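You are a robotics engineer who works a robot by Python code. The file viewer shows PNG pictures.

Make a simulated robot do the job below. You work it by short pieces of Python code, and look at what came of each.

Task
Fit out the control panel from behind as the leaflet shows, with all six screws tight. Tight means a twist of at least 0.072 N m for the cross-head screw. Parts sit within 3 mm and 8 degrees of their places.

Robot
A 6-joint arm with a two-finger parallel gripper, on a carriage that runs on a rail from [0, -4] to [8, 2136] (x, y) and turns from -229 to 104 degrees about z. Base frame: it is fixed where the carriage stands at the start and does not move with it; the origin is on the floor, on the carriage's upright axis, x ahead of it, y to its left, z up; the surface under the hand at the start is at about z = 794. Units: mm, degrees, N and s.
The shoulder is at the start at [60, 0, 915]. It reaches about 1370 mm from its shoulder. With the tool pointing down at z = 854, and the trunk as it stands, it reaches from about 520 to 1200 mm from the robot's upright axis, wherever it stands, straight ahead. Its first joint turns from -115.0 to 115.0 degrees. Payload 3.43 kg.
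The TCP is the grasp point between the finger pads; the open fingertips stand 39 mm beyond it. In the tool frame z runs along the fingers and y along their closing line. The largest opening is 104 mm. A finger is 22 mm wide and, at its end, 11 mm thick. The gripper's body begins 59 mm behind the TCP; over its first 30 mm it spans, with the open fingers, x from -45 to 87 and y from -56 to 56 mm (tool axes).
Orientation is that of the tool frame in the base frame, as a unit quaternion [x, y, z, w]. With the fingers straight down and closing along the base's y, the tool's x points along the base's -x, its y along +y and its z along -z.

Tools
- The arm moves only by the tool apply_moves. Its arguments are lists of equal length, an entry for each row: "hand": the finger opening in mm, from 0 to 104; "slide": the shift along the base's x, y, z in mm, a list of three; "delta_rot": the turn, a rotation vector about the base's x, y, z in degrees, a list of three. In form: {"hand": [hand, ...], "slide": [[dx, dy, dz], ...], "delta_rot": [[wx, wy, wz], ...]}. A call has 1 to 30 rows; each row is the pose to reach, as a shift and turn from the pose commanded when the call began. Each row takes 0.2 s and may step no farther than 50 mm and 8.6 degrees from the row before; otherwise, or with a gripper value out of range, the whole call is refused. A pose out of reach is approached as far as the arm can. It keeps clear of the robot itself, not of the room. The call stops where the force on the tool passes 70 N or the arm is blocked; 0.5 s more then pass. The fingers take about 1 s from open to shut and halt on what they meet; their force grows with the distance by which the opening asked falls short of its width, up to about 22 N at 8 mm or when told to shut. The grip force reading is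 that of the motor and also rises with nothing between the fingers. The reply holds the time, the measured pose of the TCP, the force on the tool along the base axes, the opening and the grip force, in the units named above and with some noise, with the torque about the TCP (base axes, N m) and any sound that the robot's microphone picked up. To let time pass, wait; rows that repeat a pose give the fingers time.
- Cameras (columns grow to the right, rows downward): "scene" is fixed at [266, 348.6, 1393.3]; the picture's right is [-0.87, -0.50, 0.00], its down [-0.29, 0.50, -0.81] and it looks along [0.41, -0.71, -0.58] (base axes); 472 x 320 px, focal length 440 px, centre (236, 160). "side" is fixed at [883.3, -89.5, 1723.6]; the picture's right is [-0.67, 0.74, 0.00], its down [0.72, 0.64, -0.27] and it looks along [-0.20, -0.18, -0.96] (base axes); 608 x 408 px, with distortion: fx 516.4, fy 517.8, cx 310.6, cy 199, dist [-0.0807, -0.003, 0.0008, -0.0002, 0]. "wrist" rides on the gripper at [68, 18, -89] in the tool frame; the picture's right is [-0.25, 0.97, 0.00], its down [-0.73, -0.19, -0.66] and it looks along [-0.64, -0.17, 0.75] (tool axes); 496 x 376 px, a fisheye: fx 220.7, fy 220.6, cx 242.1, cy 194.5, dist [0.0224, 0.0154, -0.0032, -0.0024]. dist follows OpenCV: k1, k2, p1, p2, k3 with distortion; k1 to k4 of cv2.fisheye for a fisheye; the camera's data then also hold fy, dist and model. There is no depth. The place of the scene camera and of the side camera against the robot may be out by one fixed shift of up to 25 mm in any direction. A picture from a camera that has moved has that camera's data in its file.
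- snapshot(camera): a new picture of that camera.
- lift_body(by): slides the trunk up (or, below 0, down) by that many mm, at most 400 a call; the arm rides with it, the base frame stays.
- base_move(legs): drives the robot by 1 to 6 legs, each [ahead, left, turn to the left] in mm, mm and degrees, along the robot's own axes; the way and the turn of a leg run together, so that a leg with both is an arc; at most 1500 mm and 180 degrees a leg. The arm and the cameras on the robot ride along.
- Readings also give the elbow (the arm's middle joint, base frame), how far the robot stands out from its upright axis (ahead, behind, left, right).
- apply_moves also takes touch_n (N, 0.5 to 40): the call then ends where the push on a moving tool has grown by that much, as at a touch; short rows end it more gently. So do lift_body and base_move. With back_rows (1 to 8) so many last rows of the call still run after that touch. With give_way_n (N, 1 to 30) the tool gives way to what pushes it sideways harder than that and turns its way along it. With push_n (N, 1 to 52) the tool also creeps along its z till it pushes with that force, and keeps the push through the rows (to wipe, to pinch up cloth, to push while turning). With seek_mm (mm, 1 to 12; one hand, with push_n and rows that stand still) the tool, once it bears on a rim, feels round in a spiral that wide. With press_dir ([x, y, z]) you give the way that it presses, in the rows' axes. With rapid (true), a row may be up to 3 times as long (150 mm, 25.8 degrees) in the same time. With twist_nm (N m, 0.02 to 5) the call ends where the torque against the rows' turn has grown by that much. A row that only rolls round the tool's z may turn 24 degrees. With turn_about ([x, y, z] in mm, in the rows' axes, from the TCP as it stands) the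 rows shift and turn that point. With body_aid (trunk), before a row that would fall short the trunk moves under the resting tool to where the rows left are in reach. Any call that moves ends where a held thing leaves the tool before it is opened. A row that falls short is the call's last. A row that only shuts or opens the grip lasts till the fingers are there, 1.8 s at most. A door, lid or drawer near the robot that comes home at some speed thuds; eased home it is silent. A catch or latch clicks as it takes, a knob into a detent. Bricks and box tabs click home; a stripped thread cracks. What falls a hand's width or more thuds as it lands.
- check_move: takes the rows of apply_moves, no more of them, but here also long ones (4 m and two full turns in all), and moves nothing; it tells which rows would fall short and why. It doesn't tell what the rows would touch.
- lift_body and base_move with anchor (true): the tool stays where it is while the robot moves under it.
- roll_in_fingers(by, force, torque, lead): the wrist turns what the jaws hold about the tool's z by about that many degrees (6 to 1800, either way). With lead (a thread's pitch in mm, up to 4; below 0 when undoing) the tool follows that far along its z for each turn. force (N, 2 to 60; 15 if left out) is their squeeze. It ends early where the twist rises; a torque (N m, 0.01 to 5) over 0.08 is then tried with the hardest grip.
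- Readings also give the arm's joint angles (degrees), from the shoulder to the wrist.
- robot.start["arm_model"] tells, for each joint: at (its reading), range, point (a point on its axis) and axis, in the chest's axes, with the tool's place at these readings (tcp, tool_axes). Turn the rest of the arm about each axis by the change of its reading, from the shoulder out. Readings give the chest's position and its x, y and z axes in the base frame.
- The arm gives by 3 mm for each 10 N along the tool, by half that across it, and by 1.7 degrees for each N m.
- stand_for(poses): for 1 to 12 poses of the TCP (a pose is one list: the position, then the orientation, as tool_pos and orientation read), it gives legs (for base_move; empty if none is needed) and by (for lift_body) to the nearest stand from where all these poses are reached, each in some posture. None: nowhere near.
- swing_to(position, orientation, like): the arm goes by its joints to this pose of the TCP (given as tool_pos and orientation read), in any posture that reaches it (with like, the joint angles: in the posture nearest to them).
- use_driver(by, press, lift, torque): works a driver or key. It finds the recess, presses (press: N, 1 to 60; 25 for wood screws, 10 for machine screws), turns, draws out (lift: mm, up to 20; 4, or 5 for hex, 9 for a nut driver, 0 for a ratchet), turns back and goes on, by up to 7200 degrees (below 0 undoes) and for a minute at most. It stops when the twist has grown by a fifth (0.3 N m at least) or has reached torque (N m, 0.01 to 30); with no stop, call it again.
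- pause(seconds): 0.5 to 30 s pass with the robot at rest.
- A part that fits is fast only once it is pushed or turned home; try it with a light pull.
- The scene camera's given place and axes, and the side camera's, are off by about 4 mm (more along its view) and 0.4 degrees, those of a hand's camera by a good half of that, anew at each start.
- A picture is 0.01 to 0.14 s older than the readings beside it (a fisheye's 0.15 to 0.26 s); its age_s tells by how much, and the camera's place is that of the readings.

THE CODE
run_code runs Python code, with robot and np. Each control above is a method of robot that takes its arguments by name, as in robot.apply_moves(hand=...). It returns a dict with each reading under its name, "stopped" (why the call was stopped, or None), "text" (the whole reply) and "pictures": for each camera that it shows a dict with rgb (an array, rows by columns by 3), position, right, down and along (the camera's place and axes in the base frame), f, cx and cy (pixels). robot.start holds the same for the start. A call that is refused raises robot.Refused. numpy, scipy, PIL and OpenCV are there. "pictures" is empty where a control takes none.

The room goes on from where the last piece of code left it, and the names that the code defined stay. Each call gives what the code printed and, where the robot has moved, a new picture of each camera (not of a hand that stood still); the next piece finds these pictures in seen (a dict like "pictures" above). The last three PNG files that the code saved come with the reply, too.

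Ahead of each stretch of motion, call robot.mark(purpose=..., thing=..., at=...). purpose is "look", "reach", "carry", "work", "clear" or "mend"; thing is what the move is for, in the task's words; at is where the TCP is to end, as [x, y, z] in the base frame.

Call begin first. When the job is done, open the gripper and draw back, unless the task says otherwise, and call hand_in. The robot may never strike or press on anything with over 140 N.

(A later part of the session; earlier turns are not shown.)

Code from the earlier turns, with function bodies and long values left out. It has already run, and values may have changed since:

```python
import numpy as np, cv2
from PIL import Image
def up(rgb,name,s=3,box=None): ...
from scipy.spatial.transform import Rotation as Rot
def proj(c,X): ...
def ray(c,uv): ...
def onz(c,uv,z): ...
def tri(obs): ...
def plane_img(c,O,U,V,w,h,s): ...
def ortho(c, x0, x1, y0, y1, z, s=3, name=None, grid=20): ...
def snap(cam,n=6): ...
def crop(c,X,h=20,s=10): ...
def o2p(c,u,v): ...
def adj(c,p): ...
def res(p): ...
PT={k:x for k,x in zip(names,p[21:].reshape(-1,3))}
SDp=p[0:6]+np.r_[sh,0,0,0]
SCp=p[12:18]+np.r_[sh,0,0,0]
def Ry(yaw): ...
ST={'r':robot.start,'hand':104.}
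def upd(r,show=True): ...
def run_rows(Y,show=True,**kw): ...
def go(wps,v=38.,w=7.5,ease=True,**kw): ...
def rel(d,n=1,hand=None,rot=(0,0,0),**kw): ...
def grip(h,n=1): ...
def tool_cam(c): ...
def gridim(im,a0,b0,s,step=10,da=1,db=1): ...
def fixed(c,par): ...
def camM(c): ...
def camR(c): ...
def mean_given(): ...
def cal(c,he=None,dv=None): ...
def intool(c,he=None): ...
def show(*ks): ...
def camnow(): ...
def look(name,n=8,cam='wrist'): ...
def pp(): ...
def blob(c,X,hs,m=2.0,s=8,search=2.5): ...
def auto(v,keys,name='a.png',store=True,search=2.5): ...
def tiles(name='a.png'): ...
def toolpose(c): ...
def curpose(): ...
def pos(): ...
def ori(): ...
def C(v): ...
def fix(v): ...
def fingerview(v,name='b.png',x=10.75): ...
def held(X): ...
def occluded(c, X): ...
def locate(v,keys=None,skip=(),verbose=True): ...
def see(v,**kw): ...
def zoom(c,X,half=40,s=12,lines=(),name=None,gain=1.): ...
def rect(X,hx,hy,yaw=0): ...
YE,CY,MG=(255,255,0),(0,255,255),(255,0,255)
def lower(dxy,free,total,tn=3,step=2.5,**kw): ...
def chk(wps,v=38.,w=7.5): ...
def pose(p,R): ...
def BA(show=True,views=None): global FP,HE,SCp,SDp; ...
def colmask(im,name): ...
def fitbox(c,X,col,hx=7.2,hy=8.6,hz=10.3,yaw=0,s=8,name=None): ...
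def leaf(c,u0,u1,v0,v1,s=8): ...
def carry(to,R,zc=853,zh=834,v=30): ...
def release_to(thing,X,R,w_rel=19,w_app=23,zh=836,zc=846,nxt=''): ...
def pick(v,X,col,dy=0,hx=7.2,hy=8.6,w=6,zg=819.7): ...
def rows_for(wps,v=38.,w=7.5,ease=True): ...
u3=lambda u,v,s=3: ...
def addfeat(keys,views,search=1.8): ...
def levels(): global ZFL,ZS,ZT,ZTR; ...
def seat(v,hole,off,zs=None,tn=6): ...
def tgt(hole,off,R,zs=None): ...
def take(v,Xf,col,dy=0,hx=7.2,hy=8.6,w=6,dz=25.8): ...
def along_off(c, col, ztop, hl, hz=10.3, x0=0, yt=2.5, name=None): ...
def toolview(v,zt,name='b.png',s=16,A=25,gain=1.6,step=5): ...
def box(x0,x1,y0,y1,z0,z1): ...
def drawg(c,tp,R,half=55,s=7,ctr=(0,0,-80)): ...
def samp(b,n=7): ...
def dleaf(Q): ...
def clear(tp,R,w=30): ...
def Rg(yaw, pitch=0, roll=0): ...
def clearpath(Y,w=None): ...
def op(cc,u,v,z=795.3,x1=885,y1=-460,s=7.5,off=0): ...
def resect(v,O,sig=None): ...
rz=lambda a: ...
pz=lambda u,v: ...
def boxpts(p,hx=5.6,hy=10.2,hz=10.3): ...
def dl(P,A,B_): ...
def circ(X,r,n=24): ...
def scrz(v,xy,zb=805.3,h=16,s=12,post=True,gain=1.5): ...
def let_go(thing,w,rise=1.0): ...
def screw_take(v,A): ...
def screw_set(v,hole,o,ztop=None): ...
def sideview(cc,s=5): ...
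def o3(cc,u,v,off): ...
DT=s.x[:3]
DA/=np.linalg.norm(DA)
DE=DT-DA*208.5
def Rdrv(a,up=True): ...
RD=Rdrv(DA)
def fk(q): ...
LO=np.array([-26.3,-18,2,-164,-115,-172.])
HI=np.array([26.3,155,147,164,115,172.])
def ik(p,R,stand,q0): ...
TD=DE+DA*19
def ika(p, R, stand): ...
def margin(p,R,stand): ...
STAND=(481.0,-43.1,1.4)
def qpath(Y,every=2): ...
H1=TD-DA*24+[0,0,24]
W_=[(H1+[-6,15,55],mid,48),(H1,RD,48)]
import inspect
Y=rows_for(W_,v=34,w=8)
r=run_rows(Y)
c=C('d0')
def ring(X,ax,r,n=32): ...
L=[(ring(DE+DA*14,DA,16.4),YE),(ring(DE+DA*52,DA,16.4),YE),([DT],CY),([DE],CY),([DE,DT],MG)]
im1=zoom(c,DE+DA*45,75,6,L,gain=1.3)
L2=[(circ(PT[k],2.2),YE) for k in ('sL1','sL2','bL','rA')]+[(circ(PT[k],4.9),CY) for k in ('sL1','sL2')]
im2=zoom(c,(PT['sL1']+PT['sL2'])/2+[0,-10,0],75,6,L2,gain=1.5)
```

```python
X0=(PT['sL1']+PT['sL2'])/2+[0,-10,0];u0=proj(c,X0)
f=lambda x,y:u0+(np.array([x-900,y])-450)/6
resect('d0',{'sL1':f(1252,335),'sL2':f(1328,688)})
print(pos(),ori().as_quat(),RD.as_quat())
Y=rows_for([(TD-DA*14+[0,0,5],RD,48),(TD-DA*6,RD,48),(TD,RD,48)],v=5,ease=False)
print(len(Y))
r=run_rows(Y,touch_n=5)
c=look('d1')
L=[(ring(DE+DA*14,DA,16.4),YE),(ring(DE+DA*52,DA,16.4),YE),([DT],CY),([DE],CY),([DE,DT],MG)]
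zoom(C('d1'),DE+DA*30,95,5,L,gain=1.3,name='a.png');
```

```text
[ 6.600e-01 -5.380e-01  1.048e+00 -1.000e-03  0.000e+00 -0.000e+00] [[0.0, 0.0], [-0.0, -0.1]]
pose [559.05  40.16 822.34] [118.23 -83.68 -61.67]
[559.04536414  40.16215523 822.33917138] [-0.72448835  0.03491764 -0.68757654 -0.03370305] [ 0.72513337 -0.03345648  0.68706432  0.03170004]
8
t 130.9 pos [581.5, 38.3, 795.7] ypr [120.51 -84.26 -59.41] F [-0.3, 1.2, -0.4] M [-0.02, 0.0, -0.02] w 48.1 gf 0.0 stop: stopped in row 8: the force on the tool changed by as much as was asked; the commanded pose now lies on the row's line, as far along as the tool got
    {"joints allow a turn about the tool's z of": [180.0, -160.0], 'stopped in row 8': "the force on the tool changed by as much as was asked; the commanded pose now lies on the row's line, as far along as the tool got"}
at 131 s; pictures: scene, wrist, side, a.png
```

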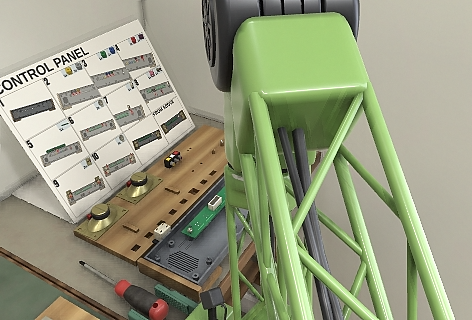

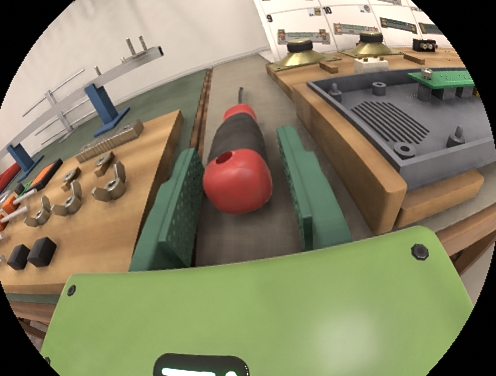

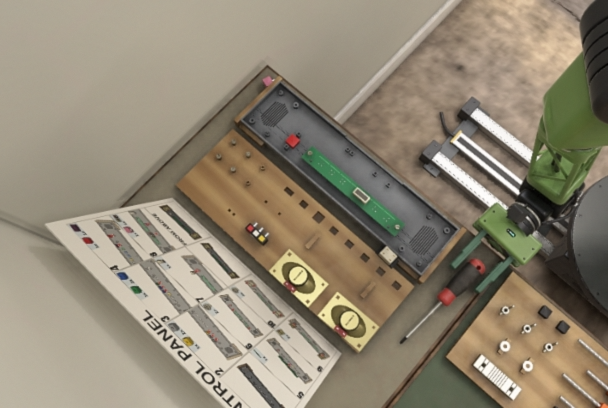

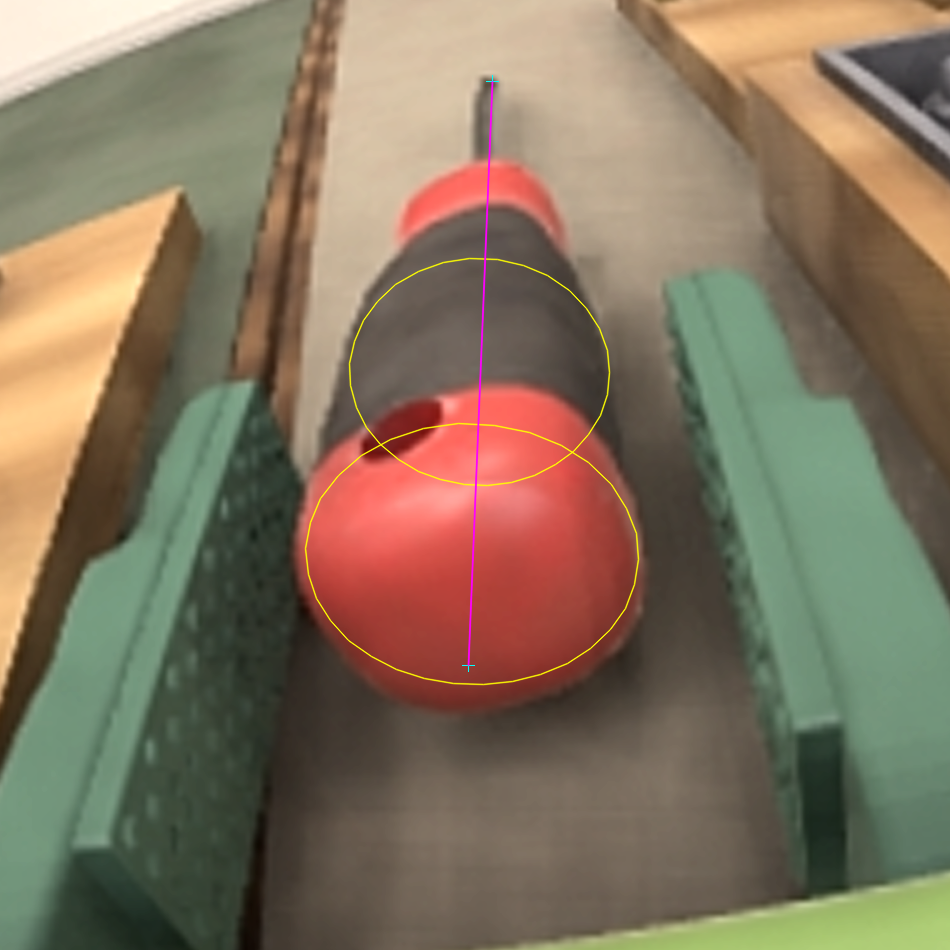

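```python
r=grip(0)
print(r['text'])
c=look('d2')
L=[(ring(DE+DA*14,DA,16.4),YE),(ring(DE+DA*52,DA,16.4),YE),([DT],CY),([DE],CY),([DE,DT],MG)]
c=C('d2');ax=[c['TP']+c['TR'].apply([0,0,z]) for z in (-19,189.5)]
zoom(c,DE+DA*30,95,5,L+[(ax,CY)],gain=1.3,name='a.png');
```

```text
t 131.6 pos [581.6, 38.4, 795.6] ypr [120.51 -84.26 -59.41] F [-0.9, -0.6, 0.4] M [-0.01, -0.01, 0.13] w 33.8 gf 21.6 stop: None
    {'mean force': [0.2, -0.05, -0.17], "joints allow a turn about the tool's z of": [180.0, -160.0]}
t: 131.6
tool_pos: [581.6, 38.4, 795.6]
orientation: [0.724, -0.031, 0.688, 0.03]
wrist_force: [-0.9, -0.6, 0.4]
mean force: [0.2, -0.05, -0.17]
moment: [-0.01, -0.01, 0.13]
grip_width: 33.8
gripper_force: 21.6
joint angles: [7.0, 56.3, 0.0, 141.7, 134.0, 99.6, -12.9]
elbow: [431.6, -21.4, 1259.8]
joints allow a turn about the tool's z of: [180.0, -160.0]
trunk travel left (down, up): [-530.0, 460.0]
robot x, y, heading: [-1.4, 478.8, -43.2]
stands out: [764.0, 1382.0, 1472.0, 616.0]
chest position: [3.0, 481.9, 914.5]
chest axes: [[0.73, -0.6835, 0.0], [0.6835, 0.73, 0.0], [0.0, 0.0, 1.0]]
at 132 s; pictures: scene, wrist, side, a.png
```

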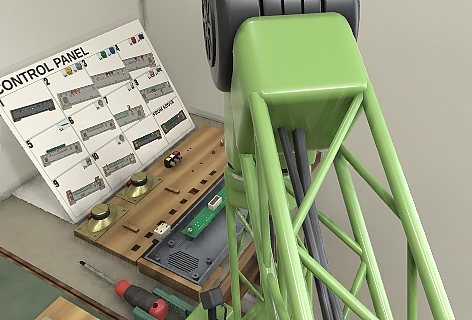

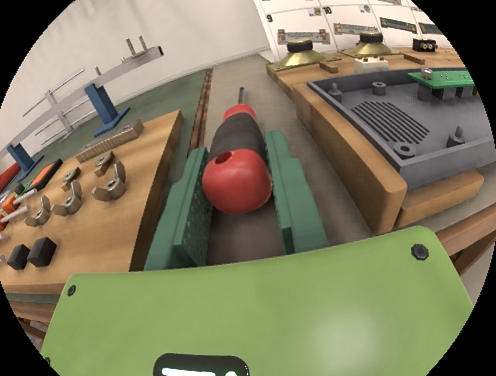

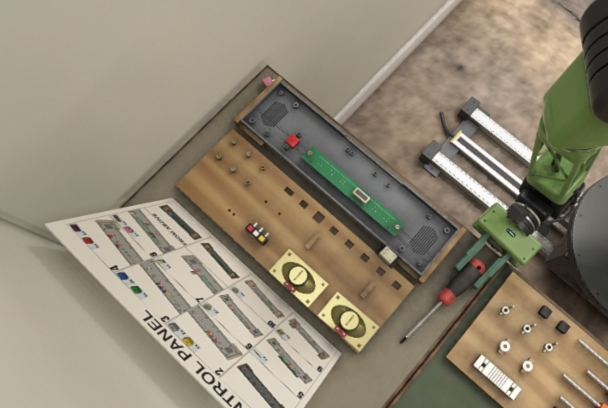

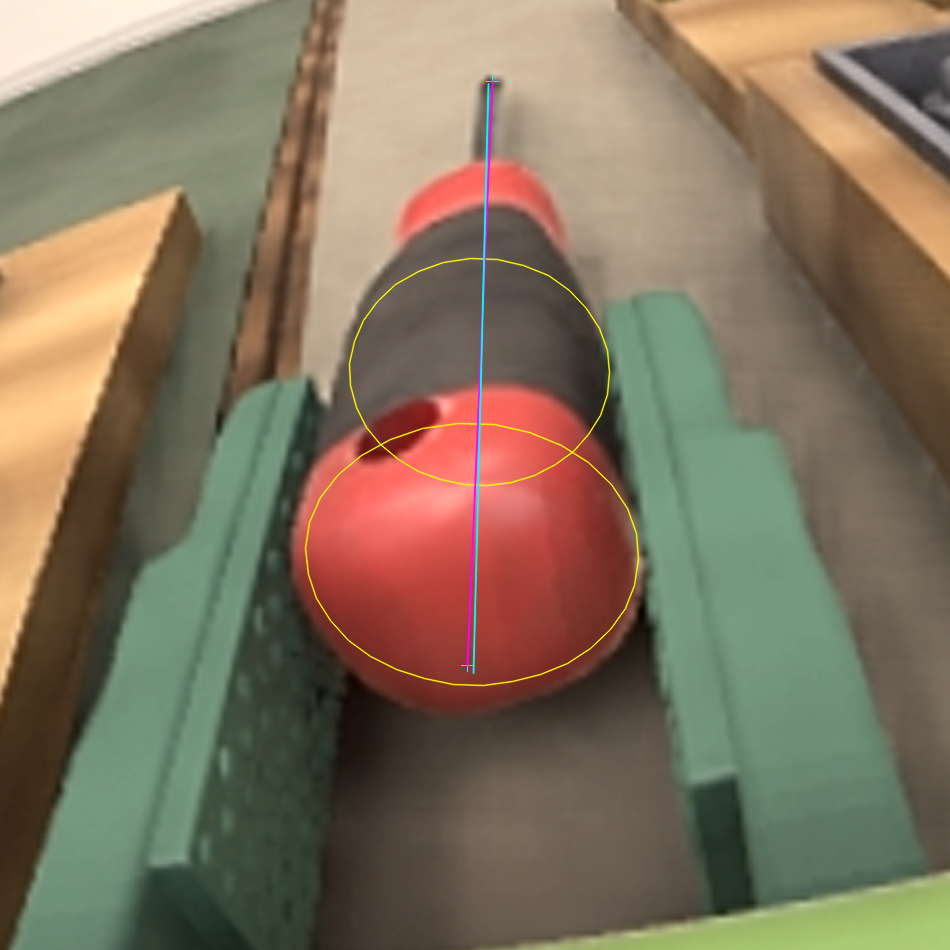

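```python
GRAB=(pos().copy(),ori(),np.array(ST['r']['tool_pos']))
LD=189.5
p0=pos();R0=ori()
for yaw in (180,-150,-120,-90,-60):
    for k in ('bL','bR'):
        print(yaw,k,np.round(ika(np.r_[PT[k][:2],1020],Ry(yaw),STAND),0) if True else '')
```

```text
180 bL [[  -7.   54.   74.  -42.  130.  -32.]
 [  -7.   54.   74.  138. -130.  148.]]
180 bR [[   1.   69.   39.  -66.  136.  -61.]
 [   1.   69.   39.  114. -136.  119.]]
-150 bL [[ -12.   49.   87.  -62.  110.  -37.]
 [ -12.   49.   87.  118. -110.  143.]]
-150 bR [[  -2.   58.   64.  -74.  108.  -54.]
 [  -2.   58.   64.  106. -108.  126.]]
-120 bL [[-15.  43. 103. -83.  91. -33.]
 [-15.  43. 103.  97. -91. 147.]]
-120 bR [[ -3.  50.  85. -91.  84. -45.]
 [ -3.  50.  85.  89. -84. 135.]]
-90 bL [[ -13.   38.  118. -112.   77.  -22.]
 [ -13.   38.  118.   68.  -77.  158.]]
-90 bR [[  -0.   44.  102. -121.   67.  -29.]
 [  -0.   44.  102.   59.  -67.  151.]]
-60 bL [[  -7.   34.  129. -150.   72.   -8.]
 [  -7.   34.  129.   30.  -72.  172.]]
-60 bR [[   6.   40.  110. -162.   59.   -9.]
 [   6.   40.  110.   18.  -59.  171.]]
at 132 s; pictures: none, as the robot has not moved
```

```python
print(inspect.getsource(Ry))
for y in (0,-90,180): print(y,np.round(Ry(y).as_matrix(),3))
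print(LO,HI)
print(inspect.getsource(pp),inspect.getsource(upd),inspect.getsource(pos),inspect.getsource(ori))
```

```text
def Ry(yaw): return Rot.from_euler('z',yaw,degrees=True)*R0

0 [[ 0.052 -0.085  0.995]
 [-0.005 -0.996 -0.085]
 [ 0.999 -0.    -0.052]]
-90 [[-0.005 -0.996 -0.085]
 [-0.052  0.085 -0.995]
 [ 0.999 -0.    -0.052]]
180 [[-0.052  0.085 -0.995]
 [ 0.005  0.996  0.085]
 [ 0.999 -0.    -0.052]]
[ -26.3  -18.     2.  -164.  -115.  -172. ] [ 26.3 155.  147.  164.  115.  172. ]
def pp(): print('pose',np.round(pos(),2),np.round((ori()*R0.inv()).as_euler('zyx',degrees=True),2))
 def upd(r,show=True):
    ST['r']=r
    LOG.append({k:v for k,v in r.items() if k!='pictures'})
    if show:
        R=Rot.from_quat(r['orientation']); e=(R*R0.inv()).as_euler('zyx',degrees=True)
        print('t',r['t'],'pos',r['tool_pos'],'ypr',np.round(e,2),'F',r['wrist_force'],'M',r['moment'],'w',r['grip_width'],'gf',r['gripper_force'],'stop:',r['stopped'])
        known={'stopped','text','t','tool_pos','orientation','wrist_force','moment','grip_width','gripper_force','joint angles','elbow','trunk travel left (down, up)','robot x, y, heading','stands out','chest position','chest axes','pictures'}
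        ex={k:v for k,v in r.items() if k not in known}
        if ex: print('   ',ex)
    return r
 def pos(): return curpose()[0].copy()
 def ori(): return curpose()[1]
at 132 s; pictures: none, as the robot has not moved
```

```python
R0=Rot.from_quat([0,1,0,0]);print(np.round(Ry(0).as_matrix(),2));pp()
for yaw in (180,-150,-120,-90,-60):
    for k in ('bL','bR'):
        print(yaw,k,np.round(ika(np.r_[PT[k][:2],1020],Ry(yaw),STAND),0).tolist())
print(ST['r']['joint angles'])
```

```text
[[-1.  0.  0.]
 [ 0.  1.  0.]
 [ 0.  0. -1.]]
pose [581.59  37.34 796.16] [121.32 -84.28 -58.53]
180 bL [[1.0, 32.0, 95.0, 0.0, 53.0, 136.0], [1.0, 32.0, 95.0, -180.0, -53.0, -44.0]]
180 bR [[10.0, 44.0, 69.0, -0.0, 67.0, 127.0], [10.0, 44.0, 69.0, 180.0, -67.0, -53.0]]
-150 bL [[1.0, 32.0, 95.0, 0.0, 53.0, 106.0], [1.0, 32.0, 95.0, -180.0, -53.0, -74.0]]
-150 bR [[10.0, 44.0, 69.0, -0.0, 67.0, 97.0], [10.0, 44.0, 69.0, 180.0, -67.0, -83.0]]
-120 bL [[1.0, 32.0, 95.0, 0.0, 53.0, 76.0], [1.0, 32.0, 95.0, -180.0, -53.0, -104.0]]
-120 bR [[10.0, 44.0, 69.0, -0.0, 67.0, 67.0], [10.0, 44.0, 69.0, 180.0, -67.0, -113.0]]
-90 bL [[1.0, 32.0, 95.0, 0.0, 53.0, 46.0], [1.0, 32.0, 95.0, -180.0, -53.0, -134.0]]
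-90 bR [[10.0, 44.0, 69.0, -0.0, 67.0, 37.0], [10.0, 44.0, 69.0, 180.0, -67.0, -143.0]]
-60 bL [[1.0, 32.0, 95.0, 0.0, 53.0, 16.0], [1.0, 32.0, 95.0, -180.0, -53.0, -164.0]]
-60 bR [[10.0, 44.0, 69.0, -0.0, 67.0, 7.0], [10.0, 44.0, 69.0, 180.0, -67.0, -173.0]]
[7.0, 56.3, 0.0, 141.7, 134.0, 99.6, -12.9]
at 132 s; pictures: none, as the robot has not moved
```

```python
from scipy.spatial.transform import Slerp
pA=pos();RA=ori();RE=Ry(-60)
E=np.r_[PT['bL'][:2],822.3+12+LD]
sl=Slerp([0,1],Rot.concatenate([RA,RE]))
print(np.degrees((RE*RA.inv()).magnitude()))
W_=[(pA+[-1,0,14],RA,0),(pA+[-1,0,50],sl(0.04),0),(pA+[8,-35,165],sl(0.45),0),(E+[-3,14,22],sl(0.94),0),(E+[0,0,7],RE,0),(E,RE,0)]
Y=rows_for(W_,v=30,w=7)
print(len(Y));q=qpath(Y);print(np.round(q[::2]))
tips=np.array([pA+y[:3]+(Rot.from_rotvec(y[3:6],degrees=True)*RA).apply([0,0,LD]) for y in Y]);print(np.round(tips))
print(min(dleaf(tips)))
chk(W_,v=30,w=7);
```

```text
140.80907530656359
26
min margin [ 15.6  47.2   5.1  29.6  16.3 154.9] max step [1.  4.2 3.1 8.  5.6 3.3] end [ 1. 32. 95. -0. 53. 16.]
[[  7.  55. 142. 134.  99. -12.]
 [  8.  47. 141. 127.  88. -13.]
 [ 10.  42. 137. 118.  77. -12.]
 [ 11.  37. 132. 105.  67. -10.]
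 [ 11.  34. 126.  90.  59.  -5.]
 [ 10.  31. 120.  75.  54.   1.]
 [  8.  30. 114.  59.  53.   7.]
 [  7.  29. 108.  44.  53.  13.]
 [  5.  29. 102.  29.  55.  16.]
 [  3.  30.  97.  16.  56.  17.]
 [  1.  31.  94.   4.  56.  17.]
 [  1.  32.  94.  -0.  54.  16.]
 [  1.  32.  95.  -0.  53.  16.]]
[[ 769.   21.  801.]
 [ 769.   31.  827.]
 [ 769.   42.  840.]
 [ 767.   52.  849.]
 [ 765.   61.  854.]
 [ 760.   69.  857.]
 [ 755.   74.  857.]
 [ 747.   78.  856.]
 [ 739.   79.  854.]
 [ 730.   78.  852.]
 [ 720.   75.  850.]
 [ 710.   69.  850.]
 [ 700.   59.  851.]
 [ 690.   47.  852.]
 [ 680.   32.  853.]
 [ 670.   14.  855.]
 [ 661.   -5.  857.]
 [ 652.  -26.  858.]
 [ 643.  -49.  859.]
 [ 635.  -72.  858.]
 [ 626. -100.  853.]
 [ 623. -114.  843.]
 [ 622. -115.  837.]
 [ 622. -115.  835.]
 [ 622. -115.  834.]
 [ 622. -115.  834.]]
105.4661083128526
every row is in reach
at 132 s; pictures: scene, wrist, side
```

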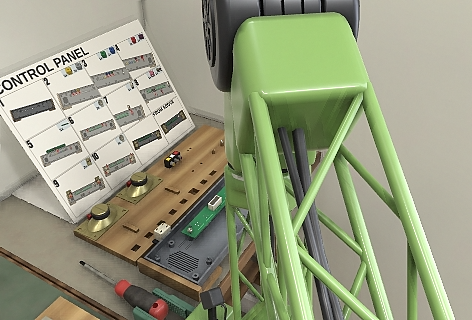

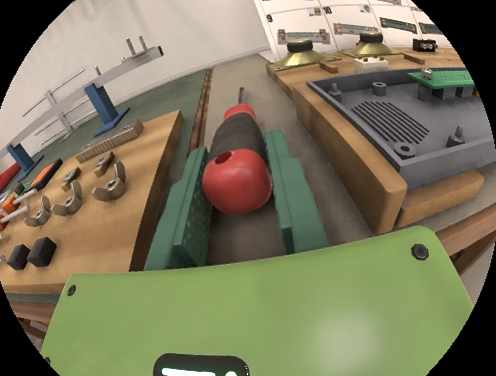

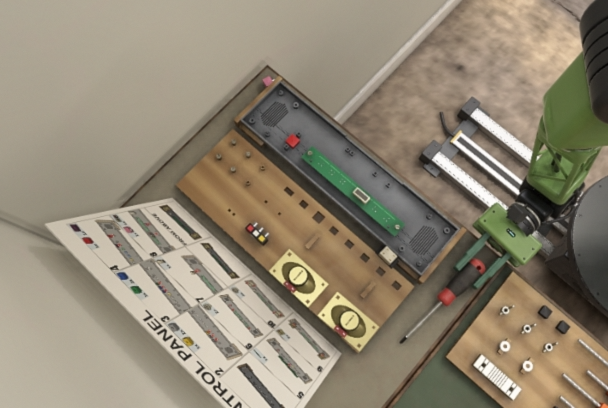

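```python
def swingR(Ra,Rb,s,sr=None):
    # tool z goes by the shortest arc, roll about tool z blended in
    sr=s if sr is None else sr
    za,zb=Ra.apply([0,0,1]),Rb.apply([0,0,1]);ax=np.cross(za,zb);n=np.linalg.norm(ax);an=np.arctan2(n,za@zb);ax=ax/max(n,1e-9)
    roll=((Rot.from_rotvec(ax*an)*Ra).inv()*Rb).as_rotvec()[2]
    return Rot.from_rotvec(ax*an*s)*Ra*Rot.from_rotvec([0,0,roll*sr])
tA=pA+RA.apply([0,0,LD]);tE=np.r_[E[:2],E[2]-LD]
def wp_tip(t,R,h=0): return (np.array(t,float)-R.apply([0,0,LD]),R,h)
W_=[(pA+[-1,0,14],RA,0),wp_tip(tA+[-2,0,42],swingR(RA,RE,.04,.02))]
for s,u,z in ((.25,.17,852),(.5,.42,858),(.75,.72,858),(.95,.95,852)):
    W_.append(wp_tip(np.r_[tA[:2]+(tE-tA)[:2]*u,z],swingR(RA,RE,s)))
W_+=[(E+[0,0,7],RE,0),(E,RE,0)]
Y=rows_for(W_,v=30,w=7.3)
print(len(Y));q=qpath(Y);print(np.round(q[::3]))
tips=np.array([pA+y[:3]+(Rot.from_rotvec(y[3:6],degrees=True)*RA).apply([0,0,LD]) for y in Y]);print(np.round(np.c_[tips,pA+Y[:,:3]]))
clearpath(Y);
```

```text
28
min margin [ 18.7  41.3   4.3  28.4  16.3 146.1] max step [ 0.7  4.4  3.  15.6  7.2  9.9] end [ 1. 32. 95. -0. 53. 16.]
[[  7.  55. 142. 134.  99. -12.]
 [  7.  43. 142. 135.  81. -14.]
 [  8.  33. 138. 131.  60. -24.]
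 [  7.  27. 132. 119.  41. -25.]
 [  6.  24. 124.  91.  28. -13.]
 [  5.  23. 115.  47.  26.  15.]
 [  3.  26. 107.  21.  36.  23.]
 [  2.  29.  98.   6.  48.  20.]
 [  1.  32.  94.  -0.  54.  16.]
 [  1.  32.  95.  -0.  53.  16.]]
[[ 7.690e+02  2.100e+01  8.010e+02  5.810e+02  3.700e+01  8.110e+02]
 [ 7.690e+02  2.100e+01  8.230e+02  5.810e+02  3.700e+01  8.410e+02]
 [ 7.670e+02  2.100e+01  8.360e+02  5.800e+02  3.600e+01  8.640e+02]
 [ 7.630e+02  1.800e+01  8.430e+02  5.790e+02  3.300e+01  8.830e+02]
 [ 7.580e+02  1.300e+01  8.470e+02  5.760e+02  2.700e+01  9.000e+02]
 [ 7.520e+02  6.000e+00  8.490e+02  5.750e+02  2.000e+01  9.150e+02]
 [ 7.460e+02 -1.000e+00  8.520e+02  5.740e+02  1.400e+01  9.300e+02]
 [ 7.400e+02 -7.000e+00  8.540e+02  5.740e+02  7.000e+00  9.440e+02]
 [ 7.340e+02 -1.300e+01  8.560e+02  5.740e+02  1.000e+00  9.570e+02]
 [ 7.270e+02 -2.000e+01  8.570e+02  5.750e+02 -6.000e+00  9.690e+02]
 [ 7.190e+02 -2.600e+01  8.570e+02  5.760e+02 -1.400e+01  9.810e+02]
 [ 7.120e+02 -3.300e+01  8.580e+02  5.780e+02 -2.100e+01  9.910e+02]
 [ 7.040e+02 -3.900e+01  8.580e+02  5.790e+02 -2.900e+01  1.000e+03]
 [ 6.960e+02 -4.700e+01  8.590e+02  5.810e+02 -3.700e+01  1.009e+03]
 [ 6.870e+02 -5.500e+01  8.590e+02  5.840e+02 -4.600e+01  1.018e+03]
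 [ 6.780e+02 -6.300e+01  8.590e+02  5.870e+02 -5.400e+01  1.025e+03]
 [ 6.700e+02 -7.100e+01  8.590e+02  5.910e+02 -6.300e+01  1.031e+03]
 [ 6.630e+02 -7.700e+01  8.580e+02  5.940e+02 -7.100e+01  1.034e+03]
 [ 6.570e+02 -8.200e+01  8.560e+02  5.980e+02 -7.900e+01  1.037e+03]
 [ 6.490e+02 -8.900e+01  8.550e+02  6.030e+02 -8.700e+01  1.039e+03]
 [ 6.420e+02 -9.600e+01  8.540e+02  6.080e+02 -9.500e+01  1.040e+03]
 [ 6.340e+02 -1.040e+02  8.520e+02  6.130e+02 -1.030e+02  1.041e+03]
 [ 6.260e+02 -1.120e+02  8.490e+02  6.190e+02 -1.110e+02  1.039e+03]
 [ 6.230e+02 -1.140e+02  8.430e+02  6.220e+02 -1.140e+02  1.032e+03]
 [ 6.220e+02 -1.150e+02  8.370e+02  6.220e+02 -1.150e+02  1.027e+03]
 [ 6.220e+02 -1.150e+02  8.350e+02  6.220e+02 -1.150e+02  1.024e+03]
 [ 6.220e+02 -1.150e+02  8.340e+02  6.220e+02 -1.150e+02  1.024e+03]
 [ 6.220e+02 -1.150e+02  8.340e+02  6.220e+02 -1.150e+02  1.024e+03]]
min wall 353.5 leaf 263.9 bodyz 769
at 132 s; pictures: none, as the robot has not moved
```

```python
np.set_printoptions(suppress=True)
W_=[(pA+[-1,0,14],RA,0),wp_tip(tA+[0,0,42],swingR(RA,RE,.04,.02))]
for s,ux,uy,z in ((.25,.07,.17,852),(.5,.27,.45,858),(.75,.6,.76,858),(.95,.93,.96,852)):
    W_.append(wp_tip(np.r_[tA[:2]+(tE-tA)[:2]*[ux,uy],z],swingR(RA,RE,s)))
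W_+=[(E+[0,0,7],RE,0),(E,RE,0)]
Y=rows_for(W_,v=30,w=7.3)
q=qpath(Y);print(len(Y),q[:,1].min())
robot.mark(purpose='carry',thing='screwdriver to the left PCB screw',at=[float(x) for x in E])
r=run_rows(Y)
c=see('d3',skip=['bL'])
tp_=c['TP']+c['TR'].apply([0,0,LD])
L=[([tp_],CY),([c['TP']+c['TR'].apply([0,0,120]),tp_],CY),(circ(np.r_[PT['bL'][:2],820],4.75),YE)]
im1=zoom(c,tp_,30,15,L,gain=1.3);im2=zoom(c,tp_,30,15,[],gain=1.3)
Image.fromarray(np.hstack([im1,im2])).save('a.png')
```

```text
min margin [ 19.5  42.5   4.5  28.1  16.3 146.9] max step [ 0.6  4.4  3.  15.9  7.3 10.1] end [ 1. 32. 95. -0. 53. 16.]
28 24.451345827154732
t 137.4 pos [620.7, -114.2, 1025.1] ypr [-60.    -0.24  -0.27] F [-0.2, -0.6, -0.8] M [0.0, -0.02, -0.02] w 33.8 gf 22.3 stop: None
    {"joints allow a turn about the tool's z of": [150.0, -180.0]}
d3 n 7 rms 0.11 dv [ 0.9   0.25 -0.72  0.04 -0.08  0.08] k0 k1 k2 rA rB sL1 sL2
pose [ 621.65 -114.02 1023.81] [-59.91  -0.33  -0.19]
at 137 s; pictures: scene, wrist, side, a.png
```

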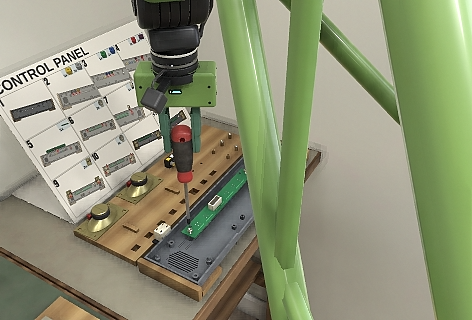

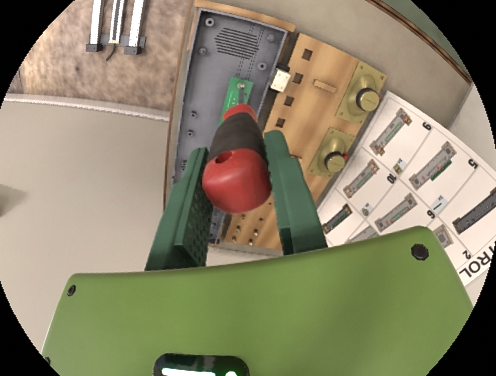

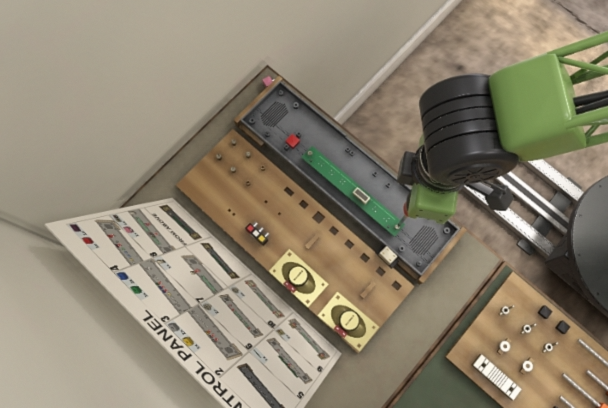

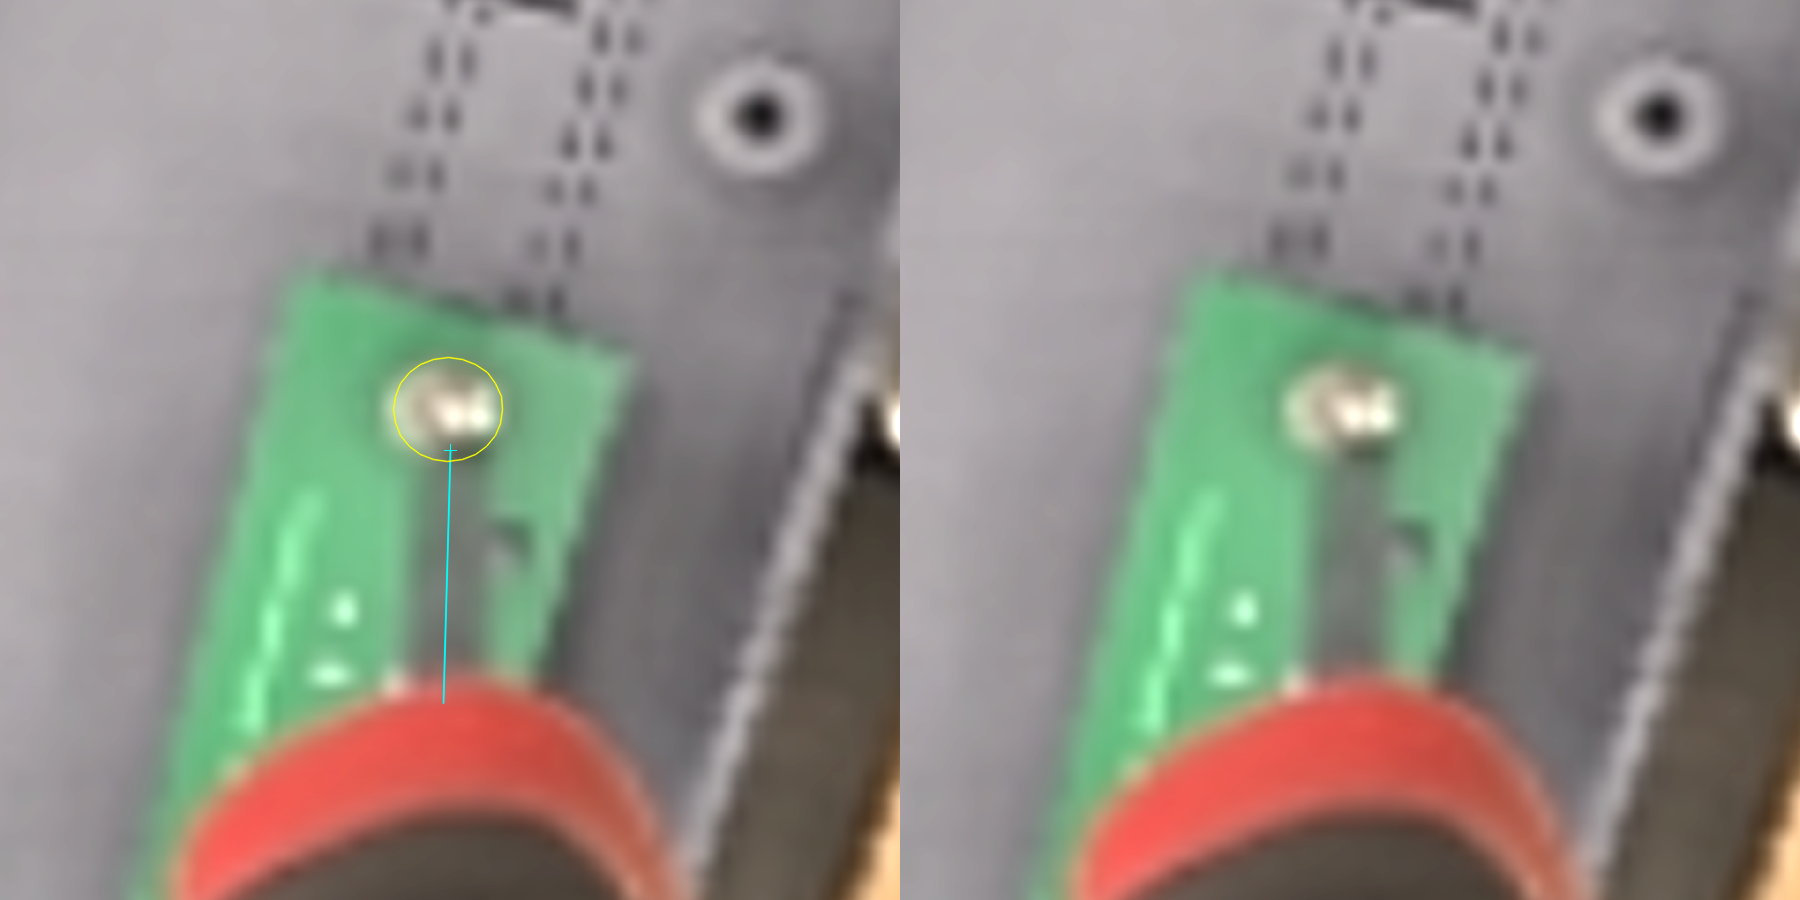

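```python
cs=adj(look('s',8,'side'),SDp);cc=adj(look('s',8,'scene'),SCp)
def drvlines(c,hole,zt,off=(0,0,0)):
    o=np.array(off,float)
    t=c['TP']+c['TR'].apply(o+[0,0,LD]);return [([t],CY),([c['TP']+c['TR'].apply(o*0+[0,0,0]),t],CY),(circ(np.r_[PT[hole][:2],zt-2.3],4.75),YE)],t
L,t=drvlines(c,'bL',822.3);print(t,PT['bL'])
L+=[(circ(PT[k],4.9),MG) for k in ('sL1','sL2','rA','rB')]
ims=[zoom(cc,t+[0,0,25],40,11,L,gain=1.3),zoom(cs,t+[0,0,25],30,440/30,L,gain=1.3)]
Image.fromarray(np.hstack([i[:880,:880] for i in ims])).save('a.png')
ims=[zoom(cc,t+[0,0,5],20,22,[],gain=1.3),zoom(cs,t+[0,0,5],20,22,[],gain=1.3)]
Image.fromarray(np.hstack([i[:880,:880] for i in ims])).save('b.png')
```

```text
[ 622.72897171 -114.63719879  834.31300796] [ 622.45521    -114.53064753  813.13773152]
at 137 s; pictures: a.png, b.png
```

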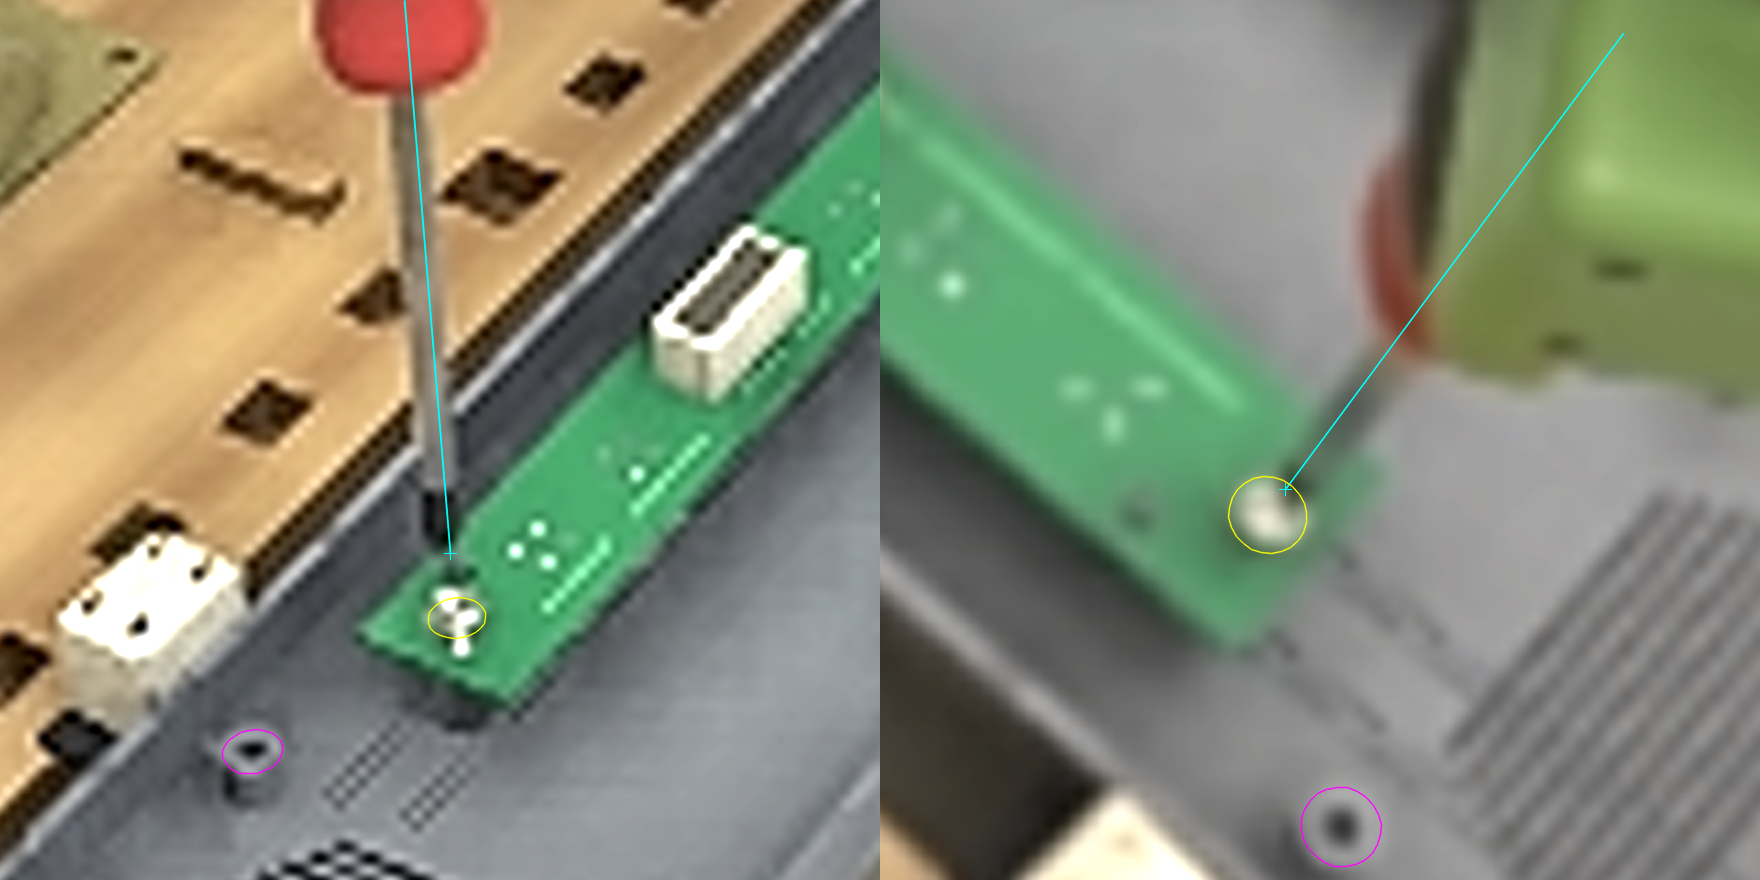

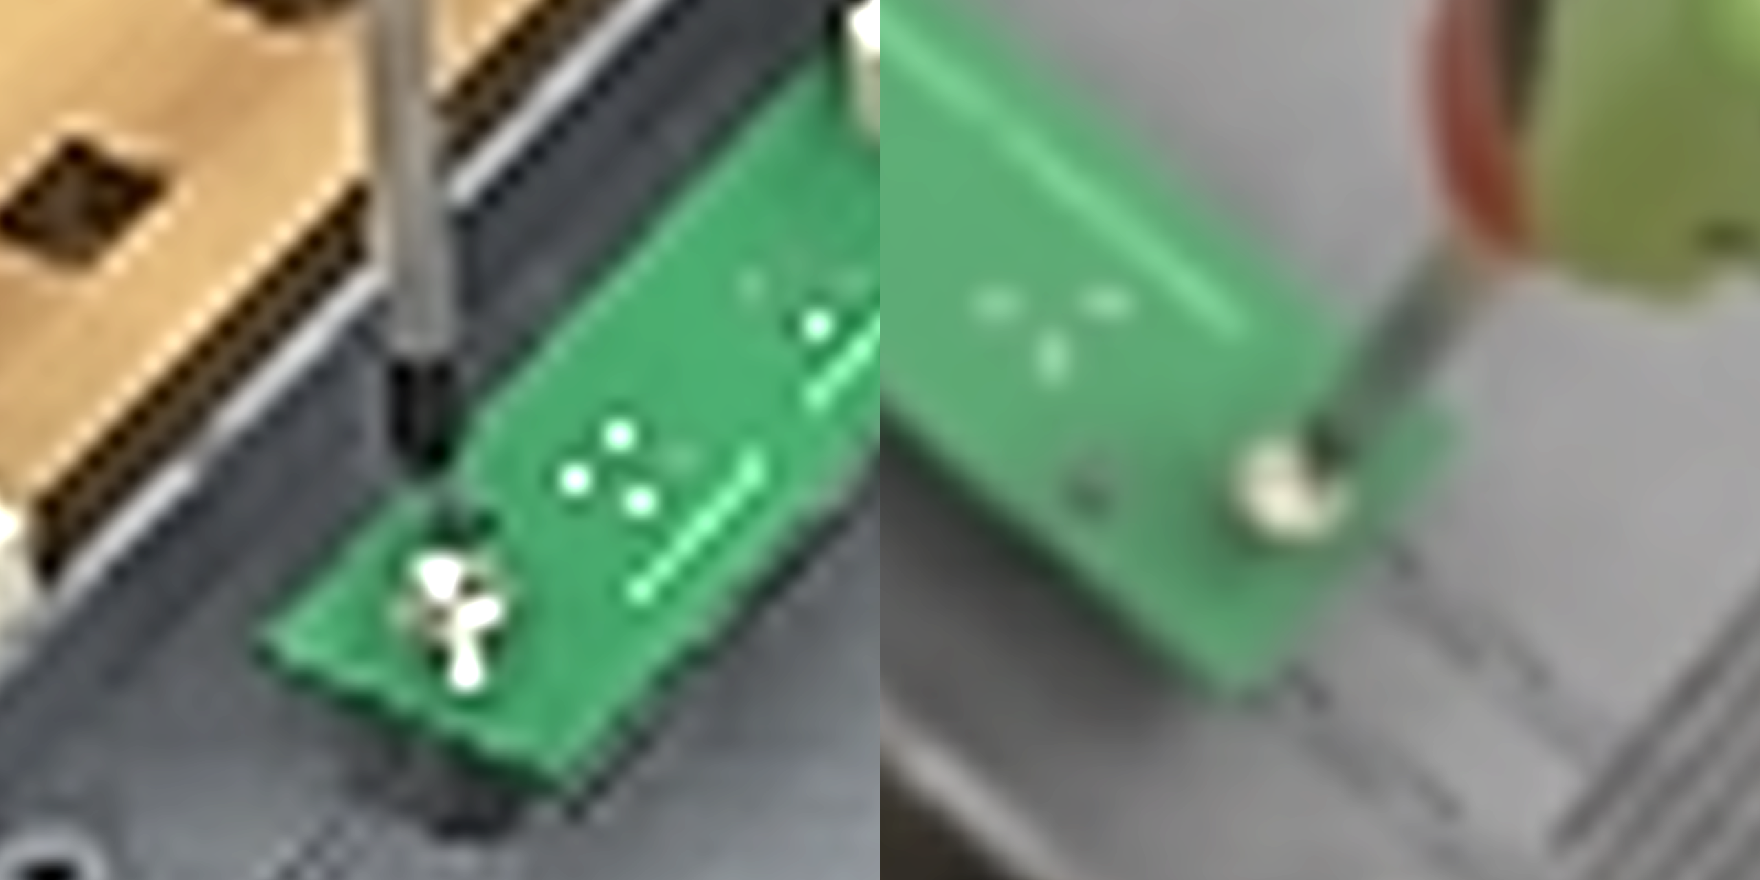

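```python
TOFF=np.array([0.7,0.5,0.])
robot.mark(purpose='work',thing='left PCB screw',at=[622.,-115.,1008.])
rel([-0.5,-0.9,-6],1)
r=upd(robot.use_driver(by=3600,press=10,lift=4,torque=0.11))
print(r['text'])
```

```text
t 138.1 pos [620.4, -115.7, 1017.3] ypr [-60.    -0.24  -0.27] F [-0.2, 0.5, -0.7] M [0.02, 0.02, 0.02] w 33.8 gf 21.5 stop: None
    {"joints allow a turn about the tool's z of": [150.0, -180.0]}
t 198.0 pos [621.4, -114.4, 1013.0] ypr [-175.41    0.01    0.23] F [0.6, -0.2, -1.3] M [0.01, 0.01, -0.01] w 33.8 gf 21.5 stop: None
    {'turned': 393.0}
t: 198.0
tool_pos: [621.4, -114.4, 1013.0]
orientation: [0.999, 0.04, 0.0, -0.002]
wrist_force: [0.6, -0.2, -1.3]
moment: [0.01, 0.01, -0.01]
grip_width: 33.8
gripper_force: 21.5
joint angles: [0.9, 32.4, 0.0, 95.4, 0.3, 52.4, 131.2]
elbow: [338.1, 158.5, 1471.0]
trunk travel left (down, up): [-530.0, 460.0]
robot x, y, heading: [-1.4, 478.8, -43.2]
stands out: [946.0, 1382.0, 1472.0, 616.0]
chest position: [2.9, 481.9, 914.5]
chest axes: [[0.73, -0.6835, 0.0], [0.6835, 0.73, 0.0], [0.0, 0.0, 1.0]]
turned: 393.0
at 198 s; pictures: scene, wrist, side
```

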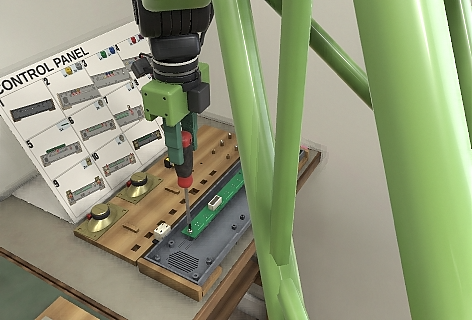

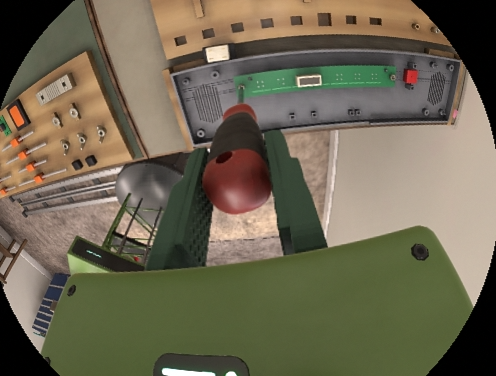

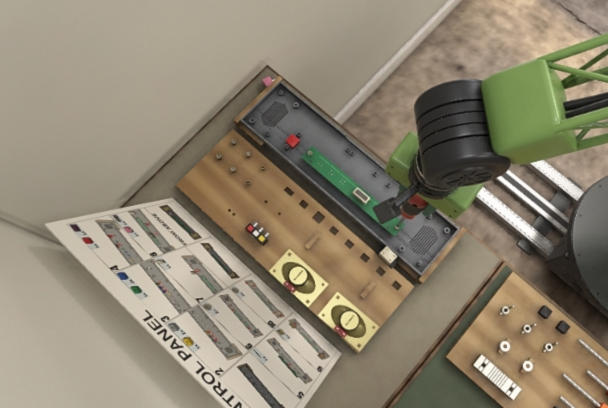

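```python
def drvlook(v,hole,zt,name='a.png',skip=()):
    global cs,cc
    c=see(v,skip=[hole,*skip]);cs=adj(look('s',8,'side'),SDp);cc=adj(look('s',8,'scene'),SCp)
    L,t=drvlines(c,hole,zt,TOFF);print('tip',np.round(t,2),'rel hole',np.round(t-PT[hole],2))
    X=np.r_[PT[hole][:2],zt]
    top=[zoom(k,X,20,15,L,gain=1.3) for k in (c,cc,cs)];bot=[zoom(k,X,20,15,[],gain=1.3) for k in (c,cc,cs)]
    Image.fromarray(np.vstack([np.hstack(top),np.hstack(bot)])).save(name);return c,t
c,t=drvlook('d4','bL',820.5)
```

```text
d4 n 17 rms 0.18 dv [ 0.36 -0.27 -3.07  0.03  0.01  0.02] jA jB k0 k1 k2 k4 k5 k6 k7 rA rB sL1 sL2 sR1 sR2 wA wB
pose [ 621.66 -115.33 1010.04] [-175.4     0.02    0.29]
tip [ 622.32 -114.82  820.54] rel hole [-0.13 -0.29  7.4 ]
at 198 s; pictures: a.png
```

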